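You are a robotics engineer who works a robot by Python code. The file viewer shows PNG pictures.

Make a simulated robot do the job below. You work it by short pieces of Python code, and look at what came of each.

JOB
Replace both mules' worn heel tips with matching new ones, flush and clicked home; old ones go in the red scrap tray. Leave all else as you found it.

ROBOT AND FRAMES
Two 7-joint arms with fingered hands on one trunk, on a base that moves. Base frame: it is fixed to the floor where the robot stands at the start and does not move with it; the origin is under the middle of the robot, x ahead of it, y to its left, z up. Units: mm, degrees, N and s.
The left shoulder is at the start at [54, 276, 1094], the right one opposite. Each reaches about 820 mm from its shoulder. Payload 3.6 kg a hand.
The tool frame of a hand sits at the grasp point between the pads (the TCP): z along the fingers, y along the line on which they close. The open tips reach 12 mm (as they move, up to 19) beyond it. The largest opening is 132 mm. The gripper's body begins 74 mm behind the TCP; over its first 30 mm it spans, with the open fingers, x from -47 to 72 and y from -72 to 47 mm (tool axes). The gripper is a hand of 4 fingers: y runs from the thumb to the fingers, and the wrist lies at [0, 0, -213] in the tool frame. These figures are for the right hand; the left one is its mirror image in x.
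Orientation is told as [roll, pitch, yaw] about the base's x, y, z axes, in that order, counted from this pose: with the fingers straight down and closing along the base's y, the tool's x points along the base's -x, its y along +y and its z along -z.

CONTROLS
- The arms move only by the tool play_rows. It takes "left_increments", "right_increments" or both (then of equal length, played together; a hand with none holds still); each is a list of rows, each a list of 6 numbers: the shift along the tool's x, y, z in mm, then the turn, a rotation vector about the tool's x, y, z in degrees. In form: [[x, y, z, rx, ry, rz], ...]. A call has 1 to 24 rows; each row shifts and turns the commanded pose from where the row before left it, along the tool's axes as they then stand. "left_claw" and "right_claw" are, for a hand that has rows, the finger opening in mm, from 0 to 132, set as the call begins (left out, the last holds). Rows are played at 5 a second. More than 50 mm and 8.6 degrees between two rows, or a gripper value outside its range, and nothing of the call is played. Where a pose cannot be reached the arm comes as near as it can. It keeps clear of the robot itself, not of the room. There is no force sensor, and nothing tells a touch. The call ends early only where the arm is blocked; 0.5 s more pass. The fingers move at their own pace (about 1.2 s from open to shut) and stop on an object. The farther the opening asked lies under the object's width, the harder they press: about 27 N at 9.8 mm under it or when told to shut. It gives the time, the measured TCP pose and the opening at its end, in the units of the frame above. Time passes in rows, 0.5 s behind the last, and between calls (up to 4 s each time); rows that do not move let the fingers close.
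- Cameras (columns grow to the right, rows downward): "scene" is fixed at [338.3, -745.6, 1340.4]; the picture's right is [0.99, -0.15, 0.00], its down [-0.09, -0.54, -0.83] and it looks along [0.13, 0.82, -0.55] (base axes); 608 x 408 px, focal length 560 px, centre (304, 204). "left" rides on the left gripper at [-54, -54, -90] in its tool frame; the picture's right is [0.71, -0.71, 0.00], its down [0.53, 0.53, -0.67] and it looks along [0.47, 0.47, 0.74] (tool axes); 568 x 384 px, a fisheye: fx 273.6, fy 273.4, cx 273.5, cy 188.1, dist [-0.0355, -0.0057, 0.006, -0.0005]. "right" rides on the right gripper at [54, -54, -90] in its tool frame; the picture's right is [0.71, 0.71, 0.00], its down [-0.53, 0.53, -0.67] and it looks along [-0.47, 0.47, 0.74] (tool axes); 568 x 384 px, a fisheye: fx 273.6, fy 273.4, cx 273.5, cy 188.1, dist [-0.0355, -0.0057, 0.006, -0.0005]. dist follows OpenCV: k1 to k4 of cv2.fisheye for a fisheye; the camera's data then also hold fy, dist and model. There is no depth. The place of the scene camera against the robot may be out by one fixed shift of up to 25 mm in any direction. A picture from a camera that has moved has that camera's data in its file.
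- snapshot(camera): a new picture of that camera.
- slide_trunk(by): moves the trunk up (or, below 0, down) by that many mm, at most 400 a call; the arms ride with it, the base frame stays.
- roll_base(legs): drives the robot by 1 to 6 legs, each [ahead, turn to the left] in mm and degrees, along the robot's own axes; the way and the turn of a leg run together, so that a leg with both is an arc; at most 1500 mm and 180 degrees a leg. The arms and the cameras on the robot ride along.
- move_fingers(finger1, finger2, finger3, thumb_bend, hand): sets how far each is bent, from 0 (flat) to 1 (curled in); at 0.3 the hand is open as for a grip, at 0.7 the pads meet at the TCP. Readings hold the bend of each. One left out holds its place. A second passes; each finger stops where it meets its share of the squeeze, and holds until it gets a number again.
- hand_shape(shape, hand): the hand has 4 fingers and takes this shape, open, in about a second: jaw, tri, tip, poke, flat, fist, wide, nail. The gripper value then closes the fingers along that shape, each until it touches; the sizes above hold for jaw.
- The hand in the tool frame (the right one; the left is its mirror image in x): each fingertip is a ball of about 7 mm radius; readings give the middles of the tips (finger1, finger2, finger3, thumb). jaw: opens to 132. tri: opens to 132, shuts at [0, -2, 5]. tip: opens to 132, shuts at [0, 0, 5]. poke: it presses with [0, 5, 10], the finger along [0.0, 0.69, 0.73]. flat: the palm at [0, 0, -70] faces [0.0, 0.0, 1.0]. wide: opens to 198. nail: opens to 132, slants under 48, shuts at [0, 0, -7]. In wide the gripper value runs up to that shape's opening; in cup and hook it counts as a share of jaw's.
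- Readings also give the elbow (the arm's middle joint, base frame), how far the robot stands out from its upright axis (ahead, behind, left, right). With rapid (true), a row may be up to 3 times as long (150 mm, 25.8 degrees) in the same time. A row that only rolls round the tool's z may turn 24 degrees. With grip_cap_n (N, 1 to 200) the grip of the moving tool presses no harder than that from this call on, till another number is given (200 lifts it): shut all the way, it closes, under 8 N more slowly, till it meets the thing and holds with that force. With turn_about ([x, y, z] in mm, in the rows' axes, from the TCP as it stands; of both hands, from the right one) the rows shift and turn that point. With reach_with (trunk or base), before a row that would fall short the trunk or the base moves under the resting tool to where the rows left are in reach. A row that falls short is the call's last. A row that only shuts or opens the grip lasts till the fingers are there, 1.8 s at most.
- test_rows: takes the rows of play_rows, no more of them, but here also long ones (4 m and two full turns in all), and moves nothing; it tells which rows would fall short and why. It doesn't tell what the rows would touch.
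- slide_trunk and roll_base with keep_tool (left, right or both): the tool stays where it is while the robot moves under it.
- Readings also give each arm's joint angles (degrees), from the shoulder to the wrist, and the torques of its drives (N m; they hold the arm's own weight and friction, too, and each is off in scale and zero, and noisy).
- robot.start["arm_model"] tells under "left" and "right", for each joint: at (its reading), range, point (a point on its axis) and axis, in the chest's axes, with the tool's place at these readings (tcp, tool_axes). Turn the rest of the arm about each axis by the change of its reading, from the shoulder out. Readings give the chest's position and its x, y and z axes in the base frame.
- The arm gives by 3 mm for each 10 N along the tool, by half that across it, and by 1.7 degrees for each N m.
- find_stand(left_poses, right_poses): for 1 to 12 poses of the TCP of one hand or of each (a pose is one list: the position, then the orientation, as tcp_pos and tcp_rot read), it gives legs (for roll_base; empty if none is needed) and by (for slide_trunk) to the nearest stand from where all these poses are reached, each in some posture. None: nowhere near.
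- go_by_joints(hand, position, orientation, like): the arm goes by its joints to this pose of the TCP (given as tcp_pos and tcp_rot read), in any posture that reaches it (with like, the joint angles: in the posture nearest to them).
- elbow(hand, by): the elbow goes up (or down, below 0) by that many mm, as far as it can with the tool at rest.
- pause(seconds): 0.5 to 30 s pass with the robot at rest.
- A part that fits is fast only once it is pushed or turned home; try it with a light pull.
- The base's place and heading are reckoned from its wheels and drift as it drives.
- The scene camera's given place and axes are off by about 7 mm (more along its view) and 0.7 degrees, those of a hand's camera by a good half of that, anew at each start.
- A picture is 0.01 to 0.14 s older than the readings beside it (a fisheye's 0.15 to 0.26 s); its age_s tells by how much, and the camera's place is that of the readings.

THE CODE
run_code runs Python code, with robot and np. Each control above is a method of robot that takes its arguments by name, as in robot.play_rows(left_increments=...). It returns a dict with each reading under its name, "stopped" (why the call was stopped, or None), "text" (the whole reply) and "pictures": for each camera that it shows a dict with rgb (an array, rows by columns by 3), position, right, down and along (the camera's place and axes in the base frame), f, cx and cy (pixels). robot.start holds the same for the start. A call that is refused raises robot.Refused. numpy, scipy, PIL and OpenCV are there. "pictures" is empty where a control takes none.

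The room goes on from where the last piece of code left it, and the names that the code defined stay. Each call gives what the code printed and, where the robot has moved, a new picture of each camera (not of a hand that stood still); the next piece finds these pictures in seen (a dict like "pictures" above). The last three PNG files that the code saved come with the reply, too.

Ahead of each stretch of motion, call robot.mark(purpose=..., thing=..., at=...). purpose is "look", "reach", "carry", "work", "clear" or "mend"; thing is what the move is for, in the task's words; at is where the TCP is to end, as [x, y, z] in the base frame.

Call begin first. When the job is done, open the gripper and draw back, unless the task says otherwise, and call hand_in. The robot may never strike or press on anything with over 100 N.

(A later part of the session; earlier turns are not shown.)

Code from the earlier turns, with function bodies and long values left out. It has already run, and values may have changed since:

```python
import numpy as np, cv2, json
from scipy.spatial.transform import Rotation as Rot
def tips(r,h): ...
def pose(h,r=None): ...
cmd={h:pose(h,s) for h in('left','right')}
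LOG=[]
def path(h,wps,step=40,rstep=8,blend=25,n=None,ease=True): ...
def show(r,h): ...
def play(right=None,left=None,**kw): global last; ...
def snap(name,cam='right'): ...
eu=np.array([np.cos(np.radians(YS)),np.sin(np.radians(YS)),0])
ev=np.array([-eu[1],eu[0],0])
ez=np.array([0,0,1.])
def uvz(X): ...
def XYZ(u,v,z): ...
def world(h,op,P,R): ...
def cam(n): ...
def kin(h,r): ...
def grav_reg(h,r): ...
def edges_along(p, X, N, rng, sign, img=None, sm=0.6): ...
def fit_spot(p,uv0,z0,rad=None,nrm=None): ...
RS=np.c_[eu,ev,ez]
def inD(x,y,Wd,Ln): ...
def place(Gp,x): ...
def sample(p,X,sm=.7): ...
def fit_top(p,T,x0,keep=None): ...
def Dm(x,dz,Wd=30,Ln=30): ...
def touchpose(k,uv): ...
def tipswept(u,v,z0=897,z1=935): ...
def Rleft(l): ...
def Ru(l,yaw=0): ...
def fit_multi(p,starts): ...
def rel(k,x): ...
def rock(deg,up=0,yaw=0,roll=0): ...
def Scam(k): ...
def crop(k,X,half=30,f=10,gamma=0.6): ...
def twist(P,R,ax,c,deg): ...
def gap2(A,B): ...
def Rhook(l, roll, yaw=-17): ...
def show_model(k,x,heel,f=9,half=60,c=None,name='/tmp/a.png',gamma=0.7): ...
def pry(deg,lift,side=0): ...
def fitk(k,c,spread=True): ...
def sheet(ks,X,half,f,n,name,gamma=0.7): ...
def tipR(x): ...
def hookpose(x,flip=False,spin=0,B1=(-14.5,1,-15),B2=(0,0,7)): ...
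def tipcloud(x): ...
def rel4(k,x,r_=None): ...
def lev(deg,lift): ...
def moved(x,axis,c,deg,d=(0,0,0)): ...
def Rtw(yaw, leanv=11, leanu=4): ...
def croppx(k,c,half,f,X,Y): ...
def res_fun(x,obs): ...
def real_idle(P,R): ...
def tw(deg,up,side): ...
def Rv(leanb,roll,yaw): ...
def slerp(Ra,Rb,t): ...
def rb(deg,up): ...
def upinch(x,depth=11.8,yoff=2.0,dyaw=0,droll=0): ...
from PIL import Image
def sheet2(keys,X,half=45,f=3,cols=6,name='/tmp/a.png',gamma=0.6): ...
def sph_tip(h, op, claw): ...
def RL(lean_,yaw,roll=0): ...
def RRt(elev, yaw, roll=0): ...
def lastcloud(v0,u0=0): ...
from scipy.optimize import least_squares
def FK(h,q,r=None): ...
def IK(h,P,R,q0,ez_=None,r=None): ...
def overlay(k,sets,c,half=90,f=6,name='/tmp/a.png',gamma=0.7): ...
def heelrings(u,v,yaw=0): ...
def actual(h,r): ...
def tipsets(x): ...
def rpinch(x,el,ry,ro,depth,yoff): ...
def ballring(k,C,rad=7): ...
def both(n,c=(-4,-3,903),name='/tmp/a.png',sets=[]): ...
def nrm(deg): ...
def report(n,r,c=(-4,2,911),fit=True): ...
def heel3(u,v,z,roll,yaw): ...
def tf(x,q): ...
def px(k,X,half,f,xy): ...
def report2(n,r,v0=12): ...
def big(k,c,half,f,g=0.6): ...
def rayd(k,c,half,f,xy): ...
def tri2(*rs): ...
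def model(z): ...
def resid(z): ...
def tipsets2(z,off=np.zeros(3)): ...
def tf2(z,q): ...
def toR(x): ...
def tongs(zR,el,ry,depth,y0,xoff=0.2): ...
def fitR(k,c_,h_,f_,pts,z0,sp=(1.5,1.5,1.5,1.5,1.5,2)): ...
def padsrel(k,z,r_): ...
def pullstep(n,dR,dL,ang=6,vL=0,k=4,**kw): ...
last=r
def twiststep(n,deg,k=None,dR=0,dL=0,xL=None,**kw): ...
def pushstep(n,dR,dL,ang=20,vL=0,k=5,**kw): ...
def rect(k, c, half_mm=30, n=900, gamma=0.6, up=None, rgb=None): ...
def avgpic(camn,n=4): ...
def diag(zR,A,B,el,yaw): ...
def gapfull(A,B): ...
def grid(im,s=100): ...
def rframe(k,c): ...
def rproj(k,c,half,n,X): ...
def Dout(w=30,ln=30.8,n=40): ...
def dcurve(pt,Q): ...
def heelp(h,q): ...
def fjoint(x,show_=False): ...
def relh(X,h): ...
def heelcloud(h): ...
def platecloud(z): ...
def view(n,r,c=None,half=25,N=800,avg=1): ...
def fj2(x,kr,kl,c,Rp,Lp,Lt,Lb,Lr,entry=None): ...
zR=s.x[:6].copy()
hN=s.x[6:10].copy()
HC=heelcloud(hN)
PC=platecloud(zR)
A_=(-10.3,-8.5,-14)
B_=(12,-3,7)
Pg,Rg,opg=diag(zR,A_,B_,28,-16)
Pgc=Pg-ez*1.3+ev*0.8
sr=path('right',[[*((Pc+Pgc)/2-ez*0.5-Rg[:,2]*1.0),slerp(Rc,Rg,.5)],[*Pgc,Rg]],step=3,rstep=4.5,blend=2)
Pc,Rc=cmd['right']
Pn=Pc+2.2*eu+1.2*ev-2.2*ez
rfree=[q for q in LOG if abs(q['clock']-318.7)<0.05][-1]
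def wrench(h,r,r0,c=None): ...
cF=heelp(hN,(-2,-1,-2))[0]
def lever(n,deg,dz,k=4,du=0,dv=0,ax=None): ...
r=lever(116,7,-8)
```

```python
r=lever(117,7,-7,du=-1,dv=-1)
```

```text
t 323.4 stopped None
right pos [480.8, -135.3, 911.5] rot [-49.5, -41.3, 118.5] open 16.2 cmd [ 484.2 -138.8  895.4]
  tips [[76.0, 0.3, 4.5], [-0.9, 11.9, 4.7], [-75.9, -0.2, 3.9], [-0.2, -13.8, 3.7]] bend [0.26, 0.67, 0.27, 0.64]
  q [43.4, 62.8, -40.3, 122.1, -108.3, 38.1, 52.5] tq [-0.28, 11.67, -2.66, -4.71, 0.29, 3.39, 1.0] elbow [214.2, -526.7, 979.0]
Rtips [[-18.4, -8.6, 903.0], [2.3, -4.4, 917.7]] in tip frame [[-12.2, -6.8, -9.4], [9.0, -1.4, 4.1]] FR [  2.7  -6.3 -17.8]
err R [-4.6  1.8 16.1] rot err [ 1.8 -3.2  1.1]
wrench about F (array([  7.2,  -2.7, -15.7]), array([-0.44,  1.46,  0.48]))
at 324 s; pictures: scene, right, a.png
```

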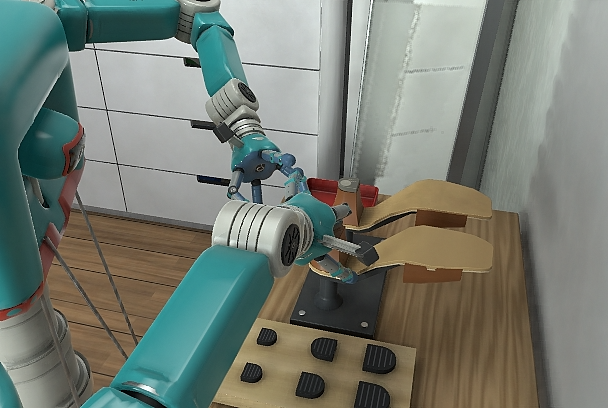

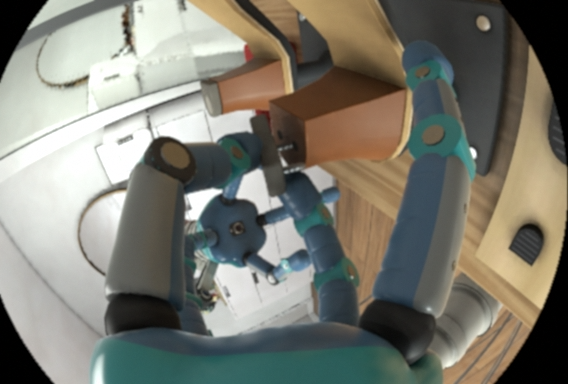

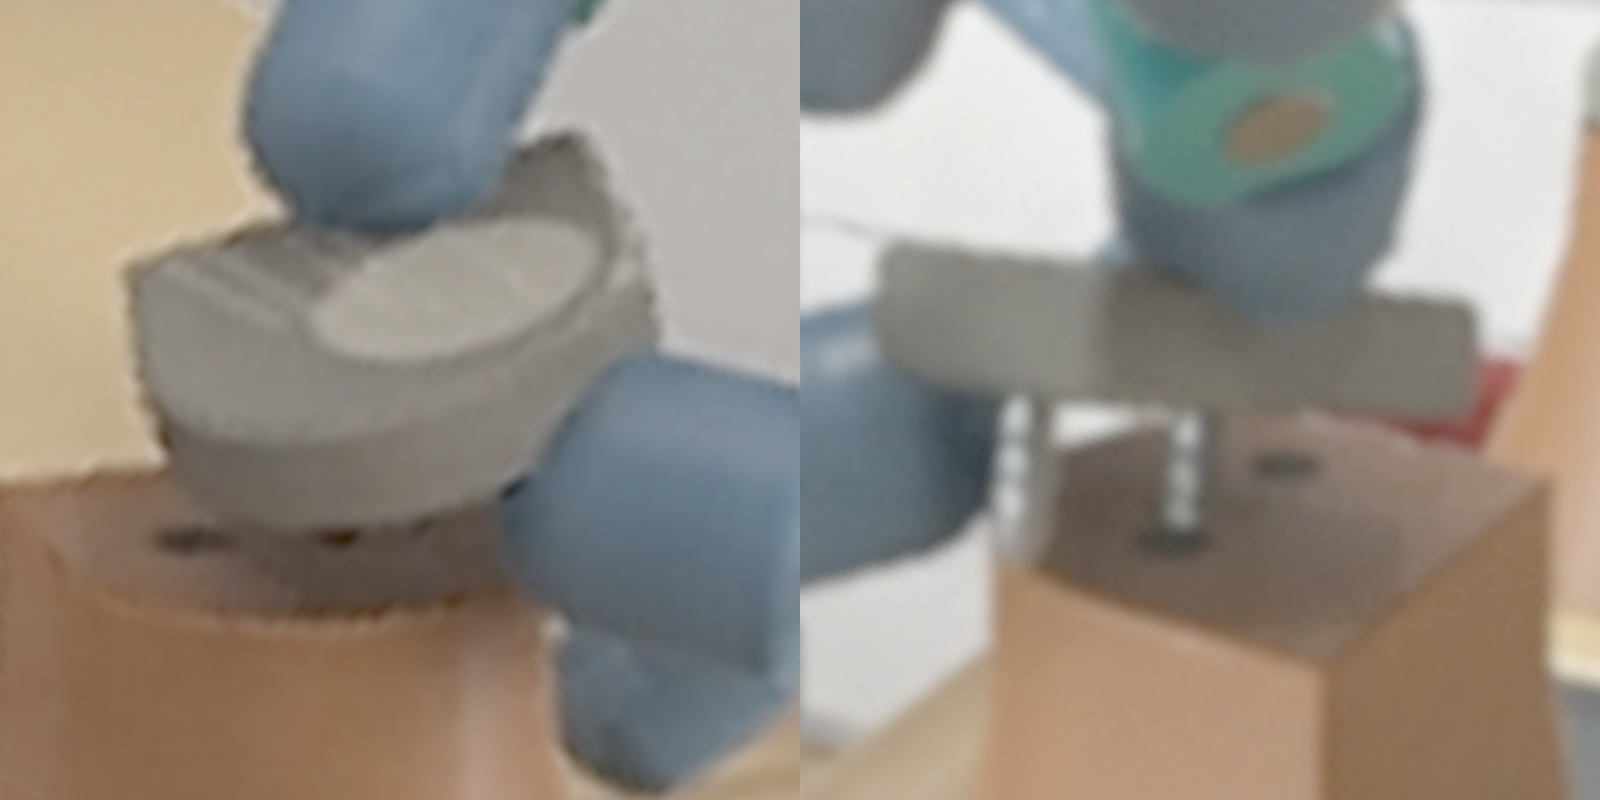

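```python
snap('v118','right'); snap('L118','left'); snap('s118','scene')
C9=(-4,2,903)
a=rect('v118',C9,25,1000,0.5,rgb=avgpic('right',3)); b=rect('L118',C9,25,1000,0.55,rgb=avgpic('left',3))
Image.fromarray(grid(a)).save('/tmp/a.png'); Image.fromarray(grid(b)).save('/tmp/b.png')
Image.fromarray(cam('L118')['rgb'][:200,60:360]).resize((1200,800),Image.LANCZOS).save('/tmp/c.png')
```

```text
at 324 s; pictures: a.png, b.png, c.png
```

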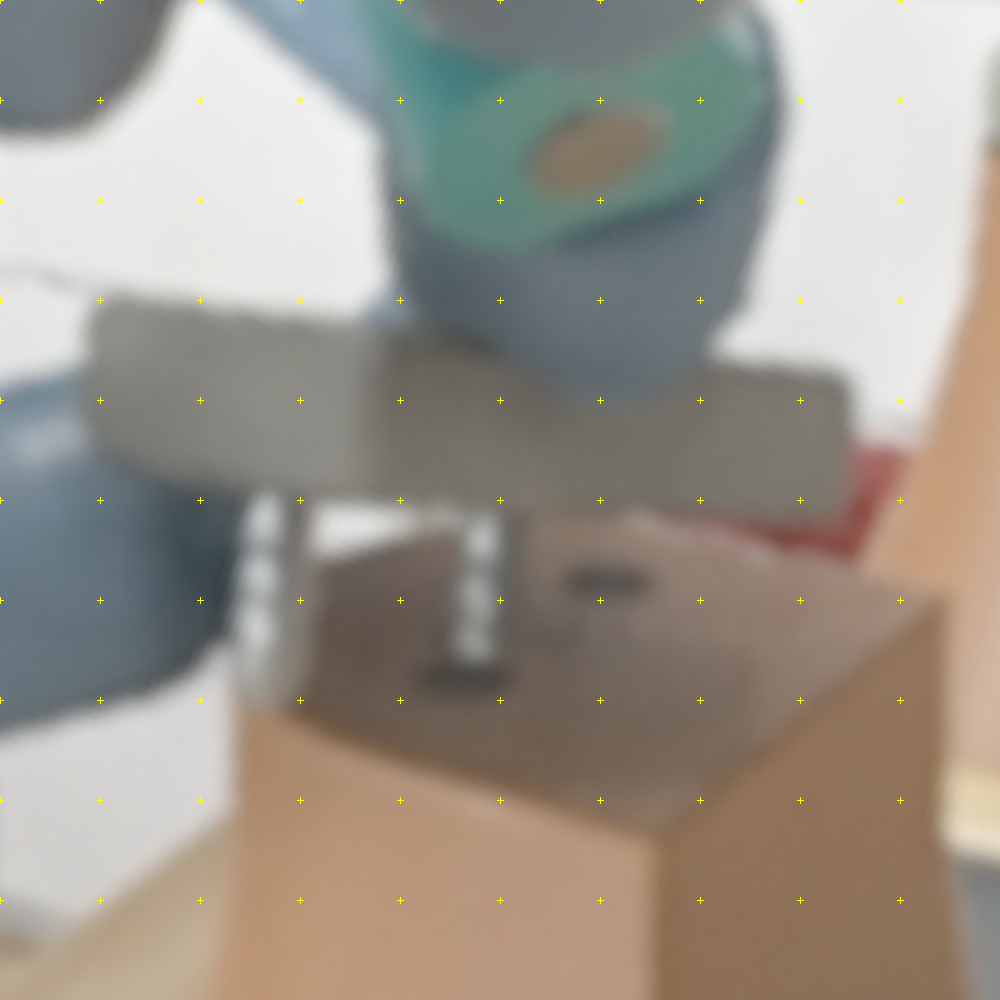

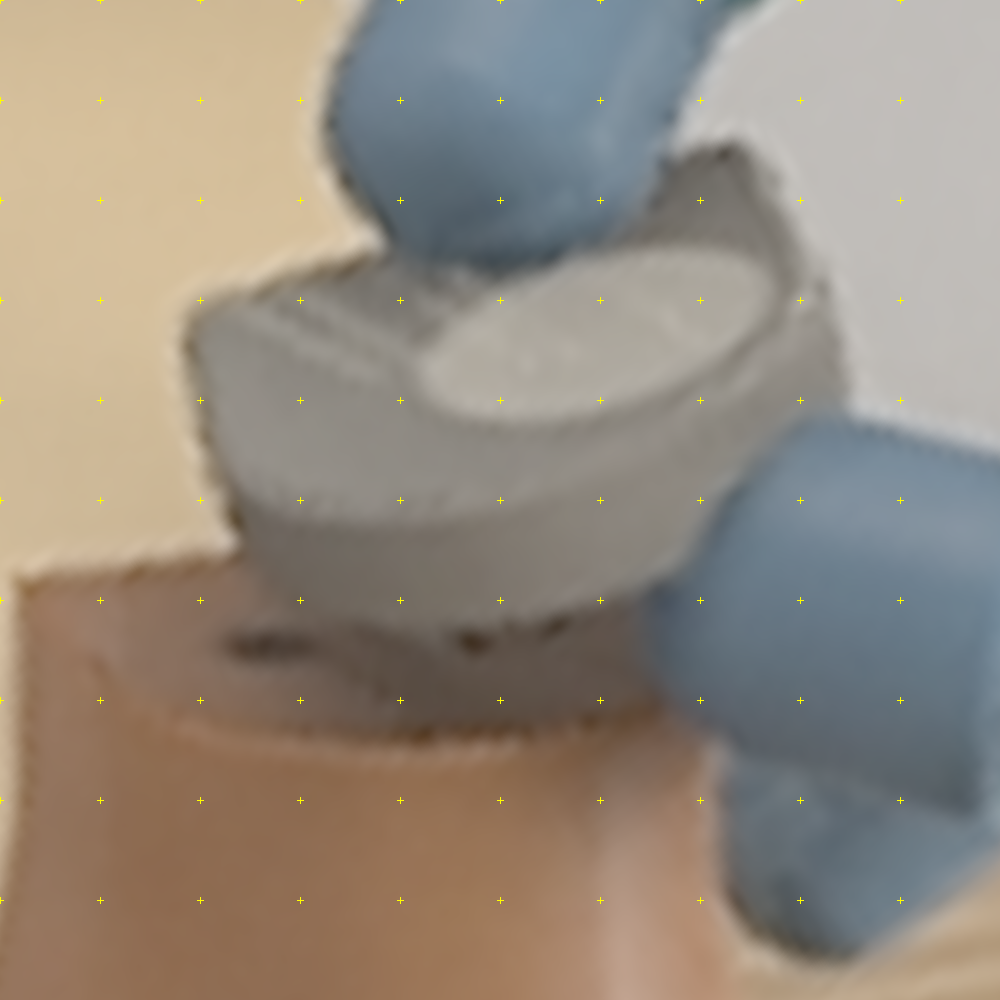

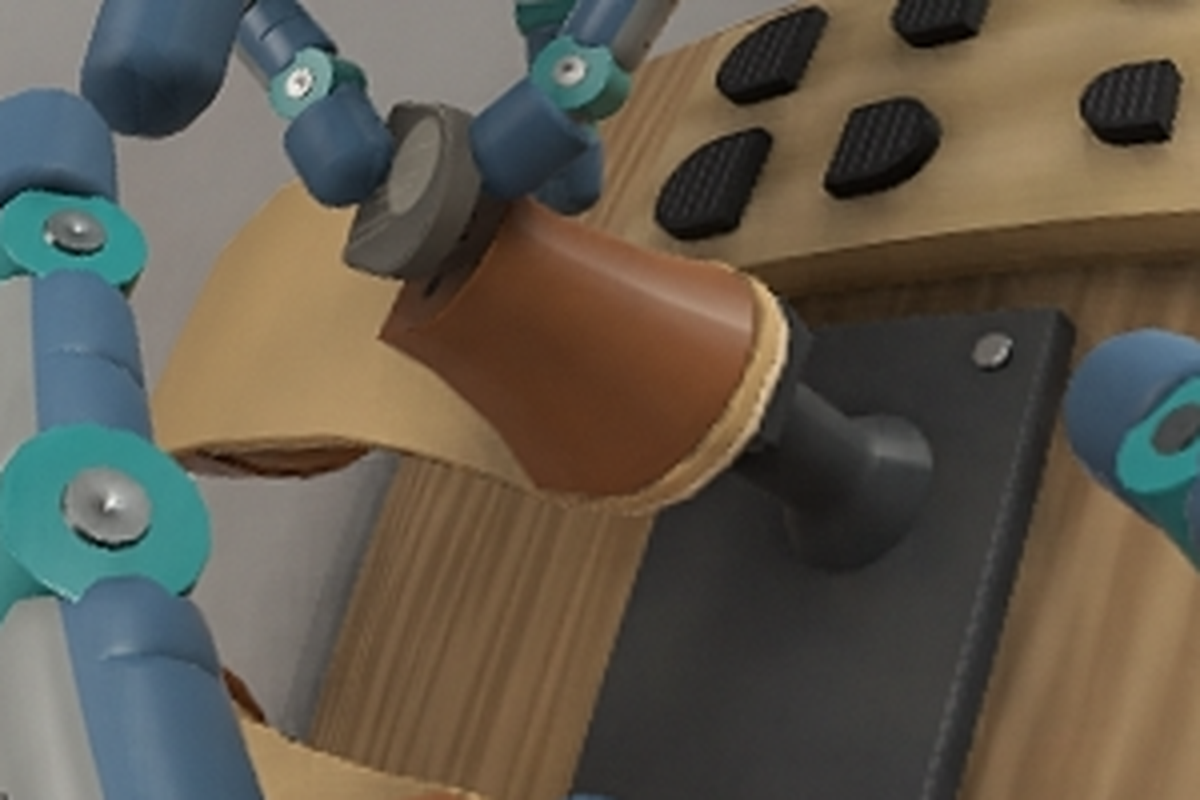

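```python
Rp=dict(hff=(945,598),hnf=(660,845),fh=(608,582),nh=(466,678),nfb=(372,503),fft=(852,378),ffb=(845,527),Fa=(492,560),Na=(280,550))
Lp=dict(hff=(15,578),fh=(270,645),fft=(188,315),nft=(738,142))
s=least_squares(fj2,np.r_[zR,hN,3.4,2.9,-.4,15.5,15.7,11.6,15.4,15.2],args=('v118','L118',C9,Rp,Lp,((245,500),(380,525),(520,505),(700,405),(800,300)),((430,632),(560,615),(680,565)),((200,725),(400,748),(620,722)),None))
print(s.x.round(1),np.sqrt(np.mean(s.fun**2))); print(s.fun.round(1))
z_,h_=s.x[:6],s.x[6:10]
print({nm:relh(tf2(z_,q),h_).round(1).tolist() for nm,q in (('F root',(0,7.5,-7)),('F end',(0,7.5,-7-s.x[15])),('N end',(0,-7.5,-7-s.x[15])),('ffb',(15.4,15,-7)),('far',(0,15,-7)),('mid',(0,0,-7)))})
print(((tips(last,'right')[[1,3]]-tf2(z_,(0,0,0)))@tipR(z_)).round(1))
```

```text
[ -7.7   0.5 911.7 -18.5  -5.9 -18.9  -2.4   3.3 895.6  -3.4   2.2   2.2  -0.4  15.9  15.8  11.5  15.2  15.3] 0.6286698822946263
[ 0.4 -1.1  0.1 -0.1  0.3 -0.2 -0.9  0.9 -0.2 -0.2  0.6  0.5 -0.7 -0.3  1.3  0.8  0.5  0.1 -0.4  1.  -0.4  0.3 -0.4 -0.3  0.7  1.1  1.4  0.7  0.3  1.2  0.6
  1.   0.2  0.1  0.7 -0.6  0.2 -0.1  0.1  0.3  0.6  0.   0.3 -0.2]
{'F root': [-2.5, 1.5, 7.3], 'F end': [-1.7, -2.3, -3.5], 'N end': [-6.0, -16.0, 0.9], 'ffb': [14.3, 4.6, 7.4], 'far': [-0.4, 8.3, 5.1], 'mid': [-4.6, -5.4, 9.5]}
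[[ -8.7  -9.1 -10.7]
 [ 11.8  -2.8   3.6]]
at 324 s; pictures: none, as the robot has not moved
```

```python
zR=z_.copy(); hN=h_.copy(); cF=heelp(hN,(-2,-1,-2))[0]
r=lever(119,7,-5,du=-1.5,dv=0)
```

```text
t 325.1 stopped None
right pos [476.7, -129.9, 912.5] rot [-42.2, -47.9, 113.8] open 17.1 cmd [ 484.9 -139.1  890.8]
  tips [[74.8, -0.5, 4.2], [-0.2, 8.2, 2.5], [-74.8, 0.7, 4.7], [0.5, -9.8, 2.4]] bend [0.28, 0.71, 0.28, 0.65]
  q [44.2, 62.2, -40.0, 119.4, -98.2, 39.2, 50.8] tq [-2.66, 16.82, -4.31, -9.62, -3.8, 4.6, 0.33] elbow [219.9, -524.4, 980.9]
Rtips [[-22.0, -6.8, 907.7], [-6.1, -3.3, 915.4]] in tip frame [[-11.9, -10.1, -5.5], [3.2, -4.0, 2.1]] FR [ 18.7  -7.1 -27. ]
err R [-11.2   5.1  21.7] rot err [ 2.2 -1.8  1.3]
wrench about F (array([  9.1,  -3.6, -25.2]), array([-0.76, -1.48, -2.99]))
at 325 s; pictures: scene, right, a.png
```

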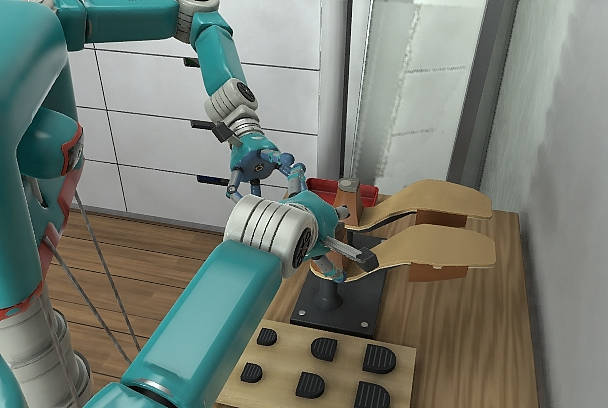

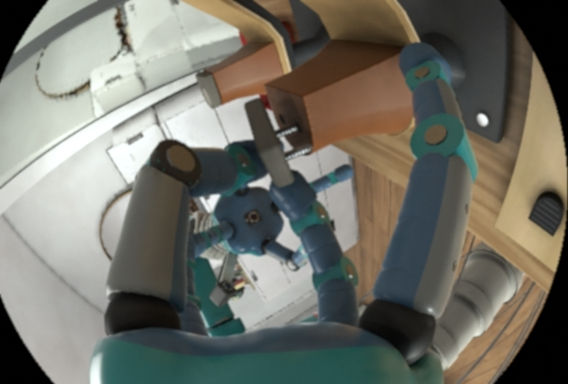

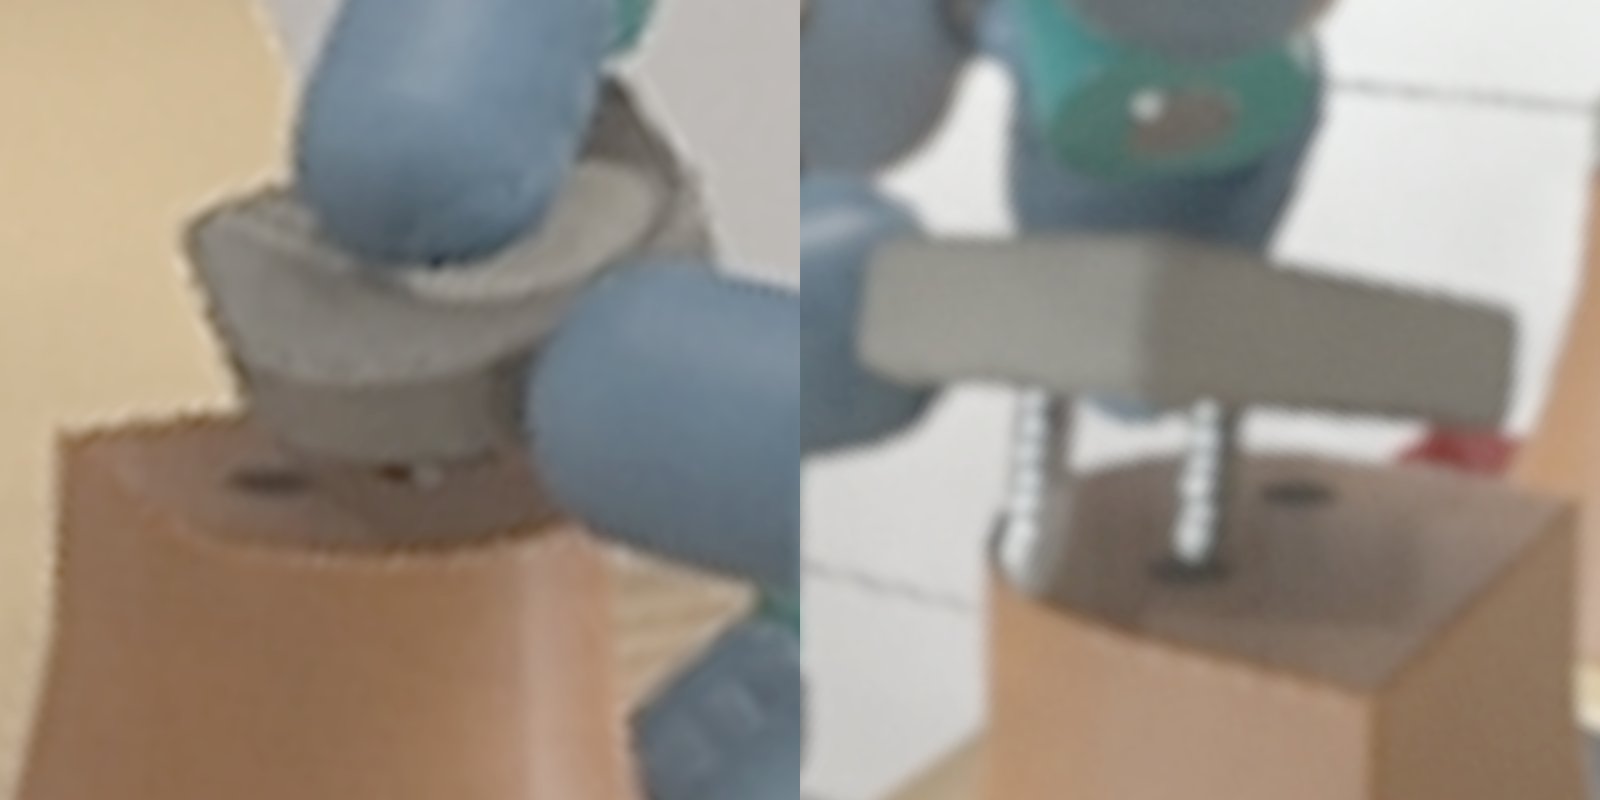

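```python
snap('v120','right'); snap('L120','left'); snap('s120','scene')
C9=(-6,0,904)
a=rect('v120',C9,25,1000,0.5,rgb=avgpic('right',3)); b=rect('L120',C9,25,1000,0.55,rgb=avgpic('left',3))
Image.fromarray(grid(a)).save('/tmp/a.png'); Image.fromarray(grid(b)).save('/tmp/b.png')
c1=np.array(Image.fromarray(cam('L120')['rgb'][:200,60:360]).resize((900,600),Image.LANCZOS))
c2=np.array(Image.fromarray(cam('s120')['rgb'][170:330,280:520]).resize((900,600),Image.LANCZOS))
c3=np.array(Image.fromarray(cam('s200')['rgb'][170:330,280:520]).resize((900,600),Image.LANCZOS))
c4=np.array(Image.fromarray(cam('v120')['rgb'][:200,220:520]).resize((900,600),Image.LANCZOS))
Image.fromarray(np.vstack([np.hstack([c1,c4]),np.hstack([c2,c3])])).save('/tmp/c.png')
print(np.round([uvz(t) for t in tips(last,'right')],1))
```

```text
[[ 22.8 -37.2 855.1]
 [-22.   -6.8 907.7]
 [-52.5  30.3 965.4]
 [ -6.1  -3.3 915.4]]
at 326 s; pictures: a.png, b.png, c.png
```

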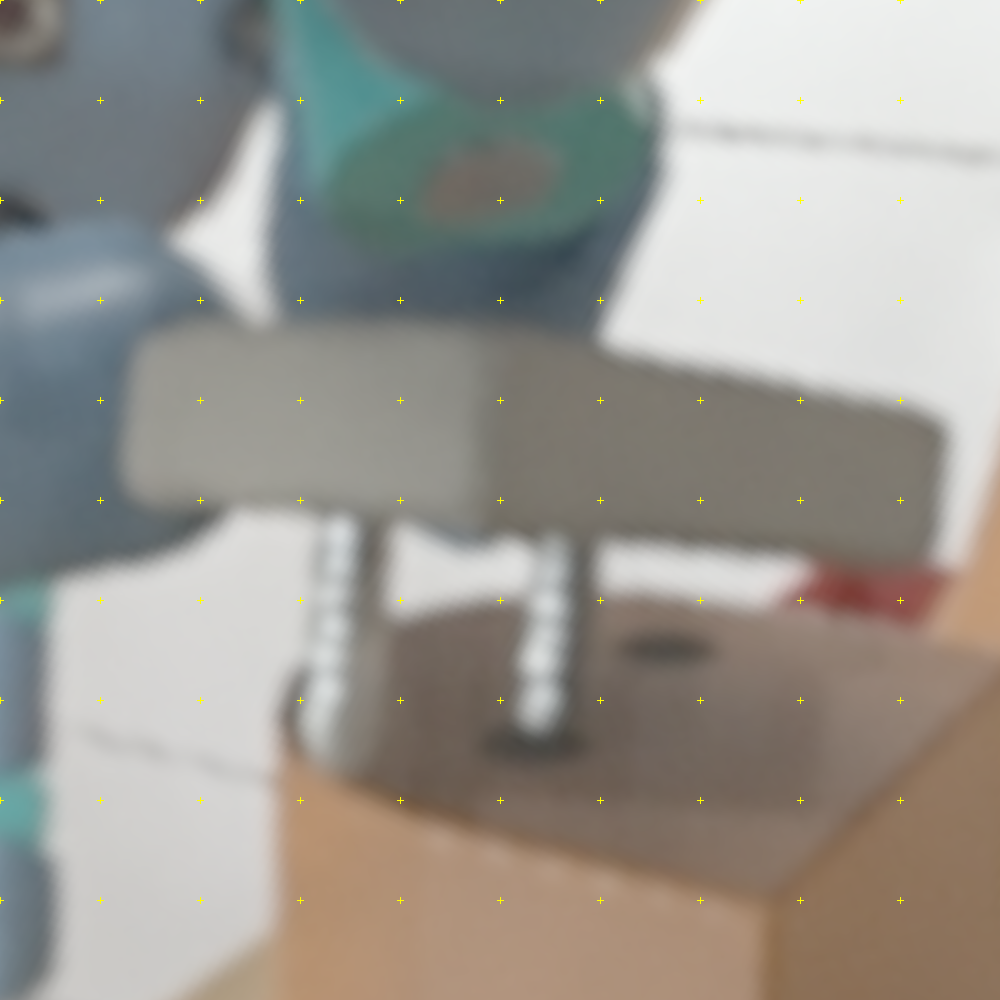

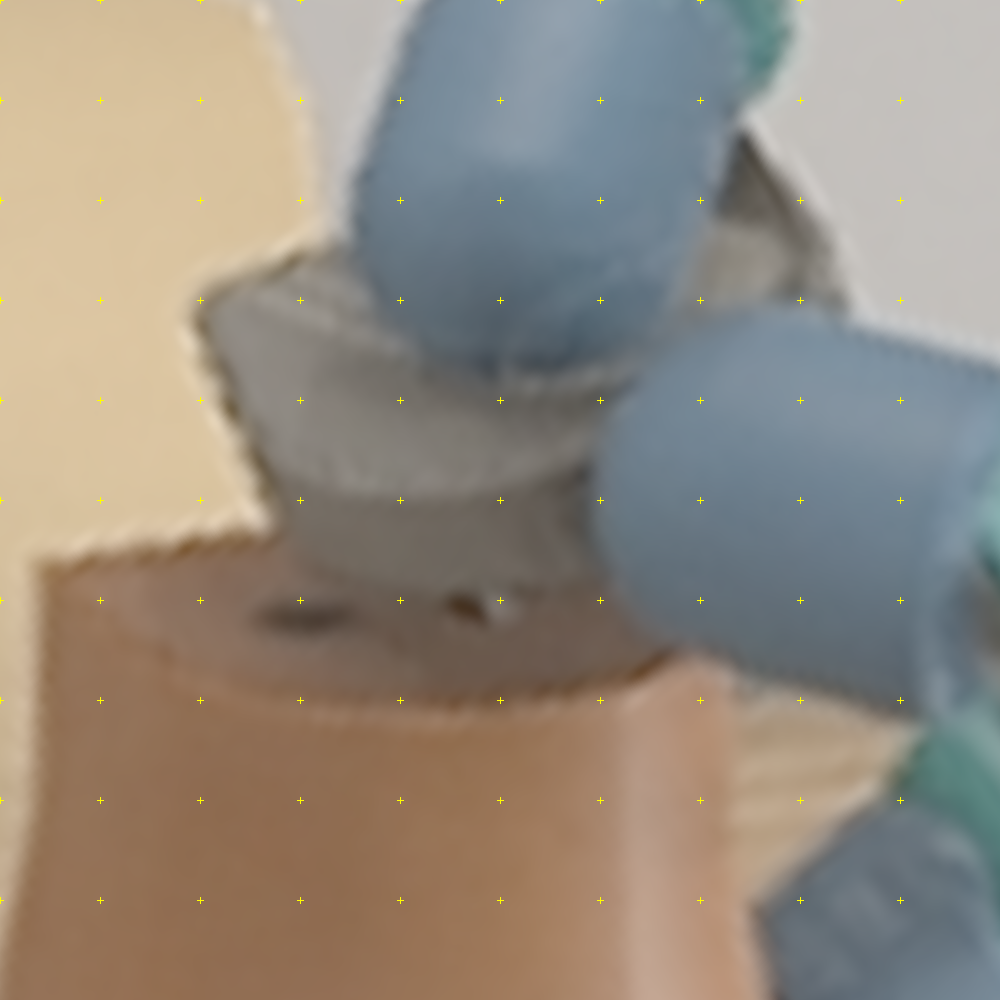

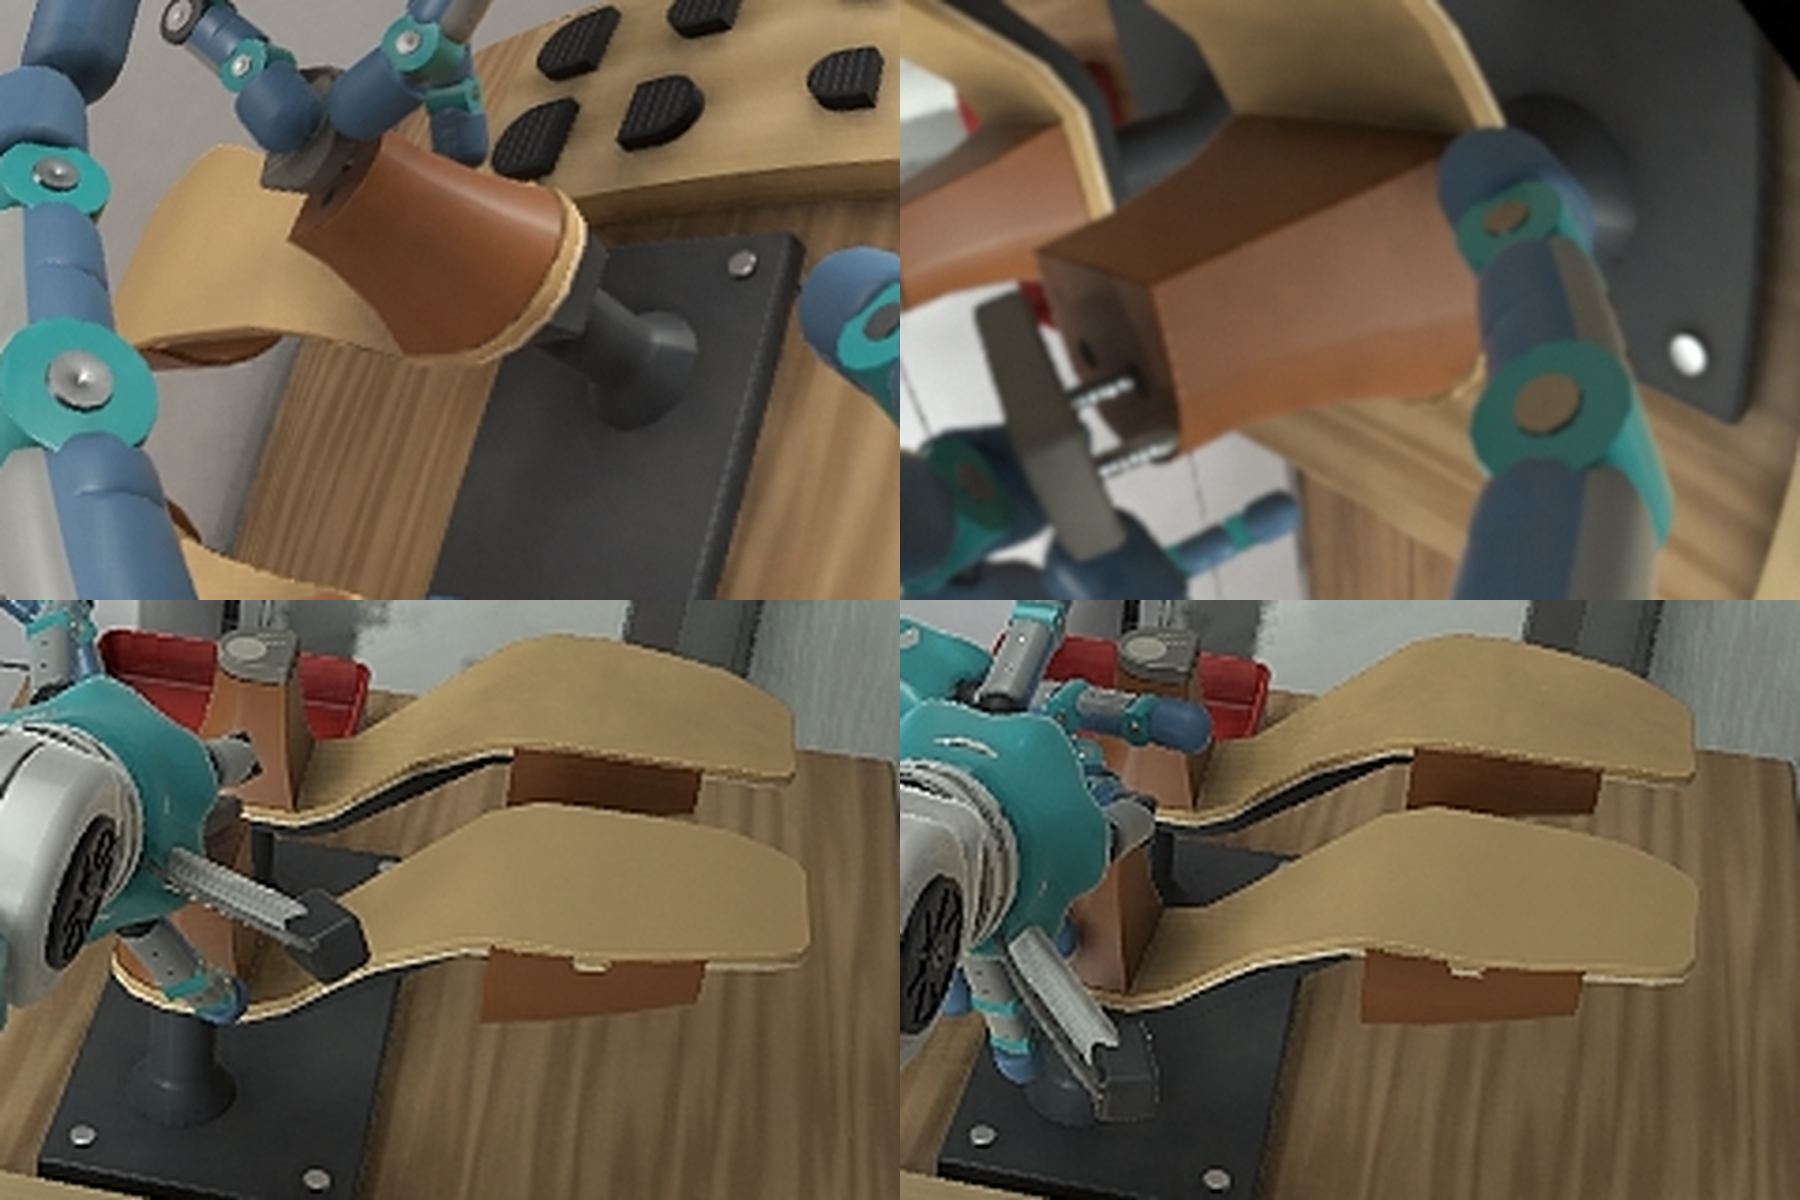

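```python
def heelp(h,q): return place(np.atleast_2d(np.array(q,float)),np.r_[h[0],h[1],h[2],(h[4] if len(h)>4 else 0),(h[5] if len(h)>4 else 0),h[3]])
def relh(X,h): return (X-XYZ(*h[:3]))@(RS@Rot.from_rotvec(np.radians([(h[4] if len(h)>4 else 0),(h[5] if len(h)>4 else 0),h[3]])).as_matrix())
def fj3(x,kr,kl,c,Rp,Lp,Lt,Lb,Lr,Rr=()):
    z=x[:6]; h=np.r_[x[6:10],x[18:20]]; off=x[10]*eu+x[11]*ev+x[12]*ez; hw,hf,PL_,pw,pl_=x[13:18]
    pr=lambda X: rproj(kr,c,25,1000,X); pl=lambda X: rproj(kl,c,25,1000,X+off)
    T=lambda q: place(np.atleast_2d(np.array(q,float)),z)
    M=dict(hff=heelp(h,(hf,hw,0)),hnf=heelp(h,(hf,-hw,0)),fh=heelp(h,(0,7.5,0)),nh=heelp(h,(0,-7.5,0)),nft=T((pl_,-pw,0)),nfb=T((pl_,-pw,-7)),fft=T((pl_,pw,0)),ffb=T((pl_,pw,-7)),Ne=T((0,-7.5,-7-PL_)))
    e=[]
    for pf,D in ((pr,Rp),(pl,Lp)):
        for k,xy in D.items():
            if k[:2]=='Fa': e.append(dcurve(np.array(xy,float),pf(T([(0,7.5,-7),(0,7.5,-20)]))))
            elif k[:2]=='Na': e.append(dcurve(np.array(xy,float),pf(T([(0,-7.5,-7),(0,-7.5,-20)]))))
            else: e+=list(pf(M[k])[0]-xy)
    D_=Dout(2*pw,2*pl_)
    top=pl(T(np.c_[D_,np.zeros(len(D_))])); bot=pl(T(np.c_[D_,np.full(len(D_),-7)]))
    for pt in Lt: e.append(dcurve(np.array(pt,float),top))
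    for pt in Lb: e.append(dcurve(np.array(pt,float),bot))
    HO=Dout(2*hw,2*hf); RX=heelp(h,np.c_[HO,np.zeros(len(HO))])
    for pt in Lr: e.append(dcurve(np.array(pt,float),pl(RX)))
    for pt in Rr: e.append(dcurve(np.array(pt,float),pr(RX)))
    return np.r_[np.array(e)/8,(h[2]-896)/2,(x[10:13]-[2.5,2.5,-0.4])/2,(hw-15.7)/.7,(hf-15.7)/.7,(PL_-11.5)/1.5,(pw-15.2)/.5,(pl_-15.3)/.5,x[18:20]/4]
def dofit(*args):
    s=least_squares(fj3,np.r_[zR,hN[:4],2.5,2.5,-.4,15.7,15.7,11.6,15.3,15.3,0,0],args=args)
    print(s.x.round(1),np.sqrt(np.mean(s.fun**2))); print(s.fun.round(1))
    z_,h_=s.x[:6],np.r_[s.x[6:10],s.x[18:20]]
    print({nm:relh(tf2(z_,q),h_).round(1).tolist() for nm,q in (('F root',(0,7.5,-7)),('F end',(0,7.5,-7-s.x[15])),('N end',(0,-7.5,-7-s.x[15])),('ffb',(15.4,15,-7)),('far',(0,15,-7)),('mid',(0,0,-7)))})
    Rh=Rot.from_rotvec(np.radians([h_[4],h_[5],h_[3]])); print('rel rot',np.degrees((Rh.inv()*Rot.from_rotvec(np.radians(z_[3:]))).as_rotvec()).round(1))
    return z_,h_
Rp=dict(hnf=(762,905),fh=(665,650),nh=(535,745),nft=(485,325),nfb=(478,525),fft=(948,418),ffb=(935,575),Fa=(562,560),Fa2=(548,700),Na=(357,540),Na2=(343,700))
Lp=dict(hff=(38,565),fh=(305,617),fft=(193,305),Fa=(480,607))
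z_,h_=dofit('v120','L120',C9,Rp,Lp,((300,470),(420,495),(560,470),(765,160)),((320,570),(440,592)),((200,675),(350,705),(520,705),(660,665)),((400,810),(600,868),(283,715),(480,603),(700,602),(900,770)))
r=robot.pause(seconds=0.5); last=r; LOG.append(r); show(r,['right','left']); print(wrench('right',r,rfree,cF))
print(gap2(actual('right',r),actual('left',r)))
```

```text
[ -2.9  -7.2 912.3 -19.3  -8.4 -12.4   1.8  -3.4 896.    1.    3.4   1.9  -1.   16.1  15.4  11.5  15.6  15.1  -1.1  -0.5] 0.609449298755555
[ 0.4 -0.2  0.7  0.3 -0.7  1.   1.   0.8 -0.  -0.6 -0.6  0.4 -0.4 -0.4  1.   1.4  1.2  1.1  0.5 -0.2 -0.3  0.7 -0.  -0.4  0.3  0.1  0.7  0.2  0.8  0.1  1.5
  0.4  0.1  0.7  0.1  0.4  0.6  0.4  0.3  0.6  0.1  0.   0.4 -0.3 -0.3  0.6 -0.4  0.   0.9 -0.4 -0.3 -0.1]
{'F root': [-2.2, 0.6, 7.4], 'F end': [-1.1, -3.1, -3.4], 'N end': [-4.8, -17.0, 1.0], 'ffb': [14.5, 4.4, 7.7], 'far': [-0.3, 7.5, 5.2], 'mid': [-4.0, -6.3, 9.6]}
rel rot [-18.3  -7.6 -13.3]
t 326.1 stopped None
right pos [475.4, -129.9, 913.0] rot [-41.2, -48.4, 112.8] open 16.2 cmd [ 484.9 -139.1  890.8]
  tips [[74.8, -0.5, 4.2], [0.3, 4.9, 0.5], [-74.8, 0.7, 4.7], [-0.2, -3.9, -1.5]] bend [0.28, 0.73, 0.28, 0.67]
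  q [44.3, 62.1, -40.0, 119.5, -98.2, 39.5, 51.7] tq [-2.43, 17.95, -3.83, -10.5, -4.58, 4.45, 0.04] elbow [218.9, -523.5, 981.5]
left pos [429.9, -27.1, 877.8] rot [-10.7, -65.1, -62.7] open 71.7 cmd [435.  -26.7 875. ]
  tips [[-96.2, 0.0, -8.1], [0.2, 41.6, 5.9], [95.9, 0.1, -8.9], [0.0, -41.8, 4.9]] bend [0.05, 0.48, 0.06, 0.48]
  q [76.9, 49.1, -86.5, 116.0, -147.3, 12.7, -37.5] tq [10.56, 3.34, 5.48, 0.89, -0.11, -0.44, -0.04] elbow [325.0, 428.9, 1052.1]
(array([ 10.4,  -4.7, -25.8]), array([-0.52, -2.06, -3.3 ]))
(11.5, 44, 14, [-71.0, 46.0, 968.0])
at 326 s; pictures: scene
```

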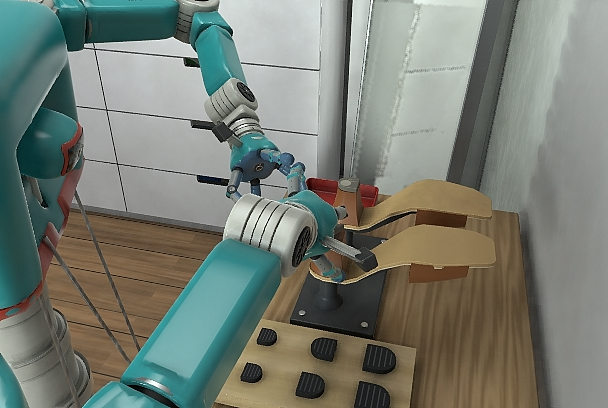

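```python
Pc,Rc=cmd['right']; Pm,Rm_=pose('right',last)
Pu=Pm+ez*1.0+eu*0.5
robot.mark(purpose='clear',thing='jammed old tip: take the load off',at=Pu.round(1).tolist())
ts=np.cumsum([.7,1,1,.6]); ts/=ts[-1]
r=play(right=[(Pc+(Pu-Pc)*t,slerp(Rc,Rm_,t)) for t in ts],right_claw=48)
C9=(-3,-4,904); view(121,r)
```

```text
t 327.6 stopped None
right pos [475.6, -130.1, 916.9] rot [-41.0, -48.4, 112.5] open 48.9 cmd [ 475.9 -130.1  914. ]
  tips [[96.3, 0.0, -9.1], [0.1, 31.1, 4.9], [-95.8, -0.5, -9.1], [0.1, -31.5, 4.4]] bend [0.05, 0.56, 0.05, 0.55]
  q [44.5, 62.5, -39.4, 120.7, -98.9, 40.3, 53.3] tq [7.25, 8.36, 4.99, 0.39, 0.08, -0.57, -0.09] elbow [224.1, -526.6, 982.0]
Rtips [[-42.8, -10.3, 900.8], [12.0, 2.4, 928.3]] in tip frame [[-31.5, -18.1, -12.2], [20.4, 3.4, 15.4]] FR [ 0.1 -0.3  0.2]
err R [-0.2 -0.1  2.9] rot err [-0.1  0.1 -0.2]
at 328 s; pictures: scene, right, left, a.png
```

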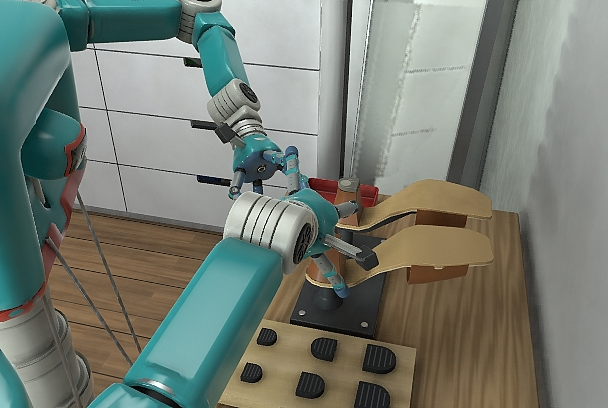

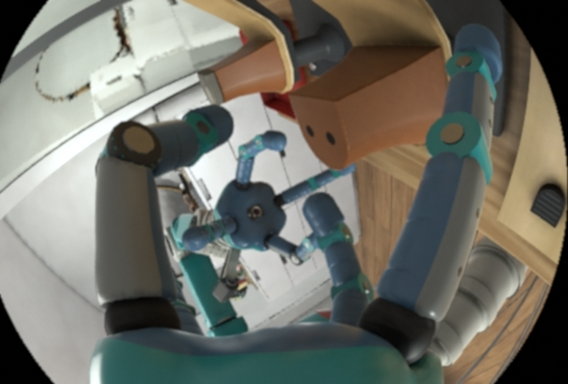

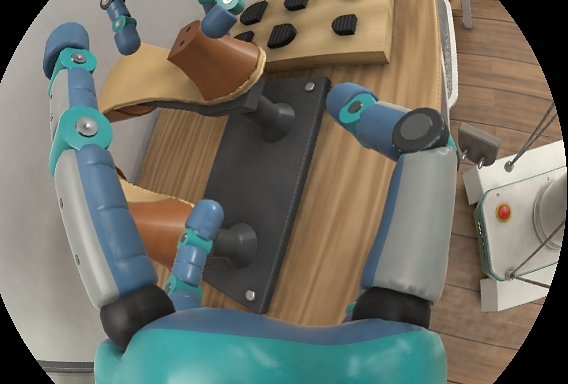

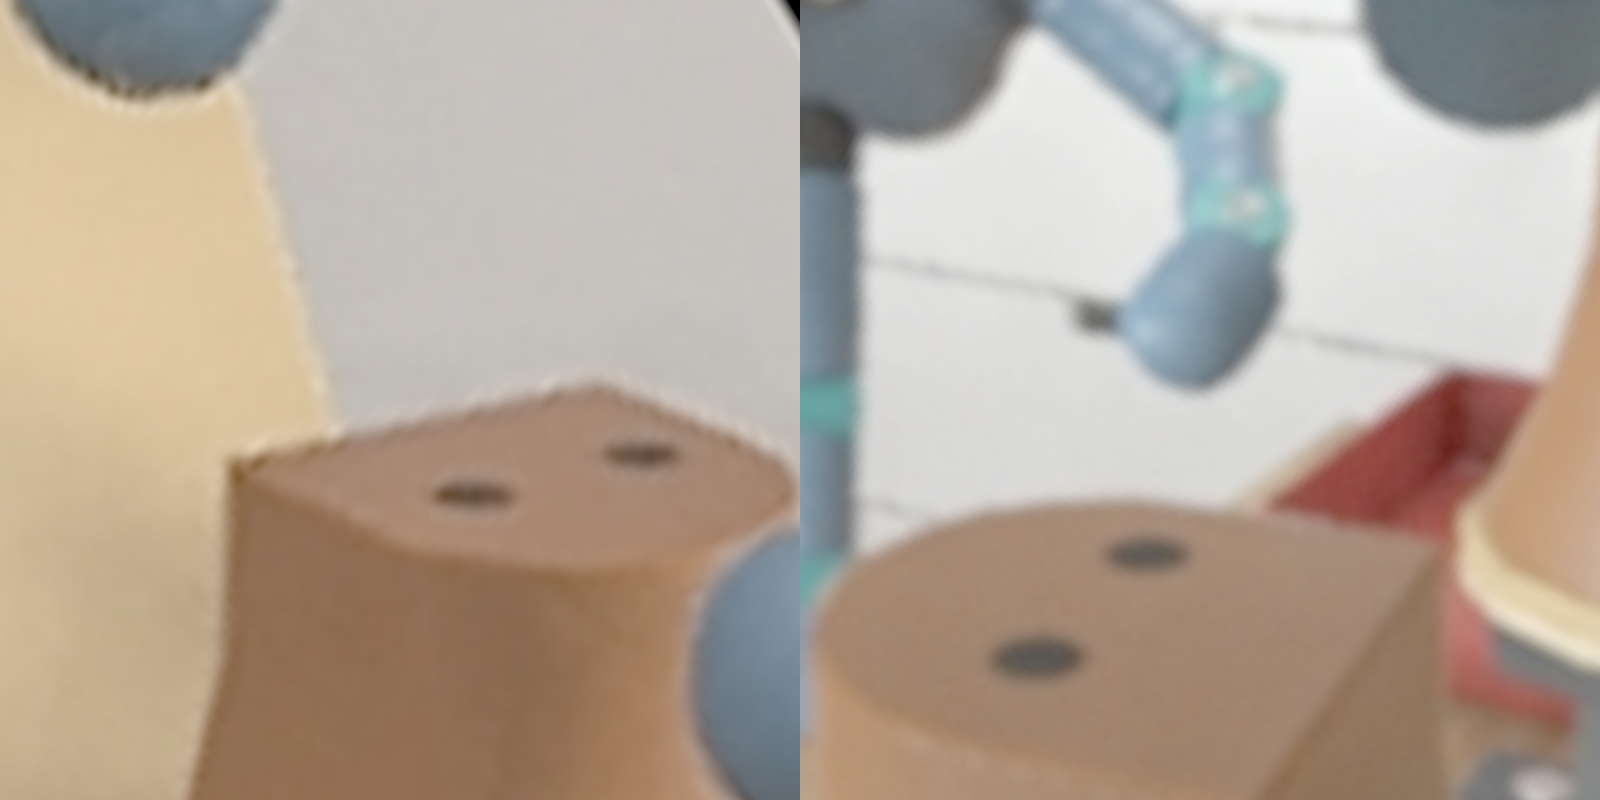

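```python
r=robot.pause(seconds=1.0); last=r; LOG.append(r)
snap('v122','right'); snap('L122','left'); snap('s122','scene')
Image.fromarray(cam('s122')['rgb']).resize((1824,1224),Image.LANCZOS).save('/tmp/a.png')
Image.fromarray(cam('L122')['rgb']).resize((1704,1152),Image.LANCZOS).save('/tmp/b.png')
Image.fromarray(cam('v122')['rgb']).resize((1704,1152),Image.LANCZOS).save('/tmp/c.png')
```

```text
at 331 s; pictures: scene, a.png, b.png, c.png
```

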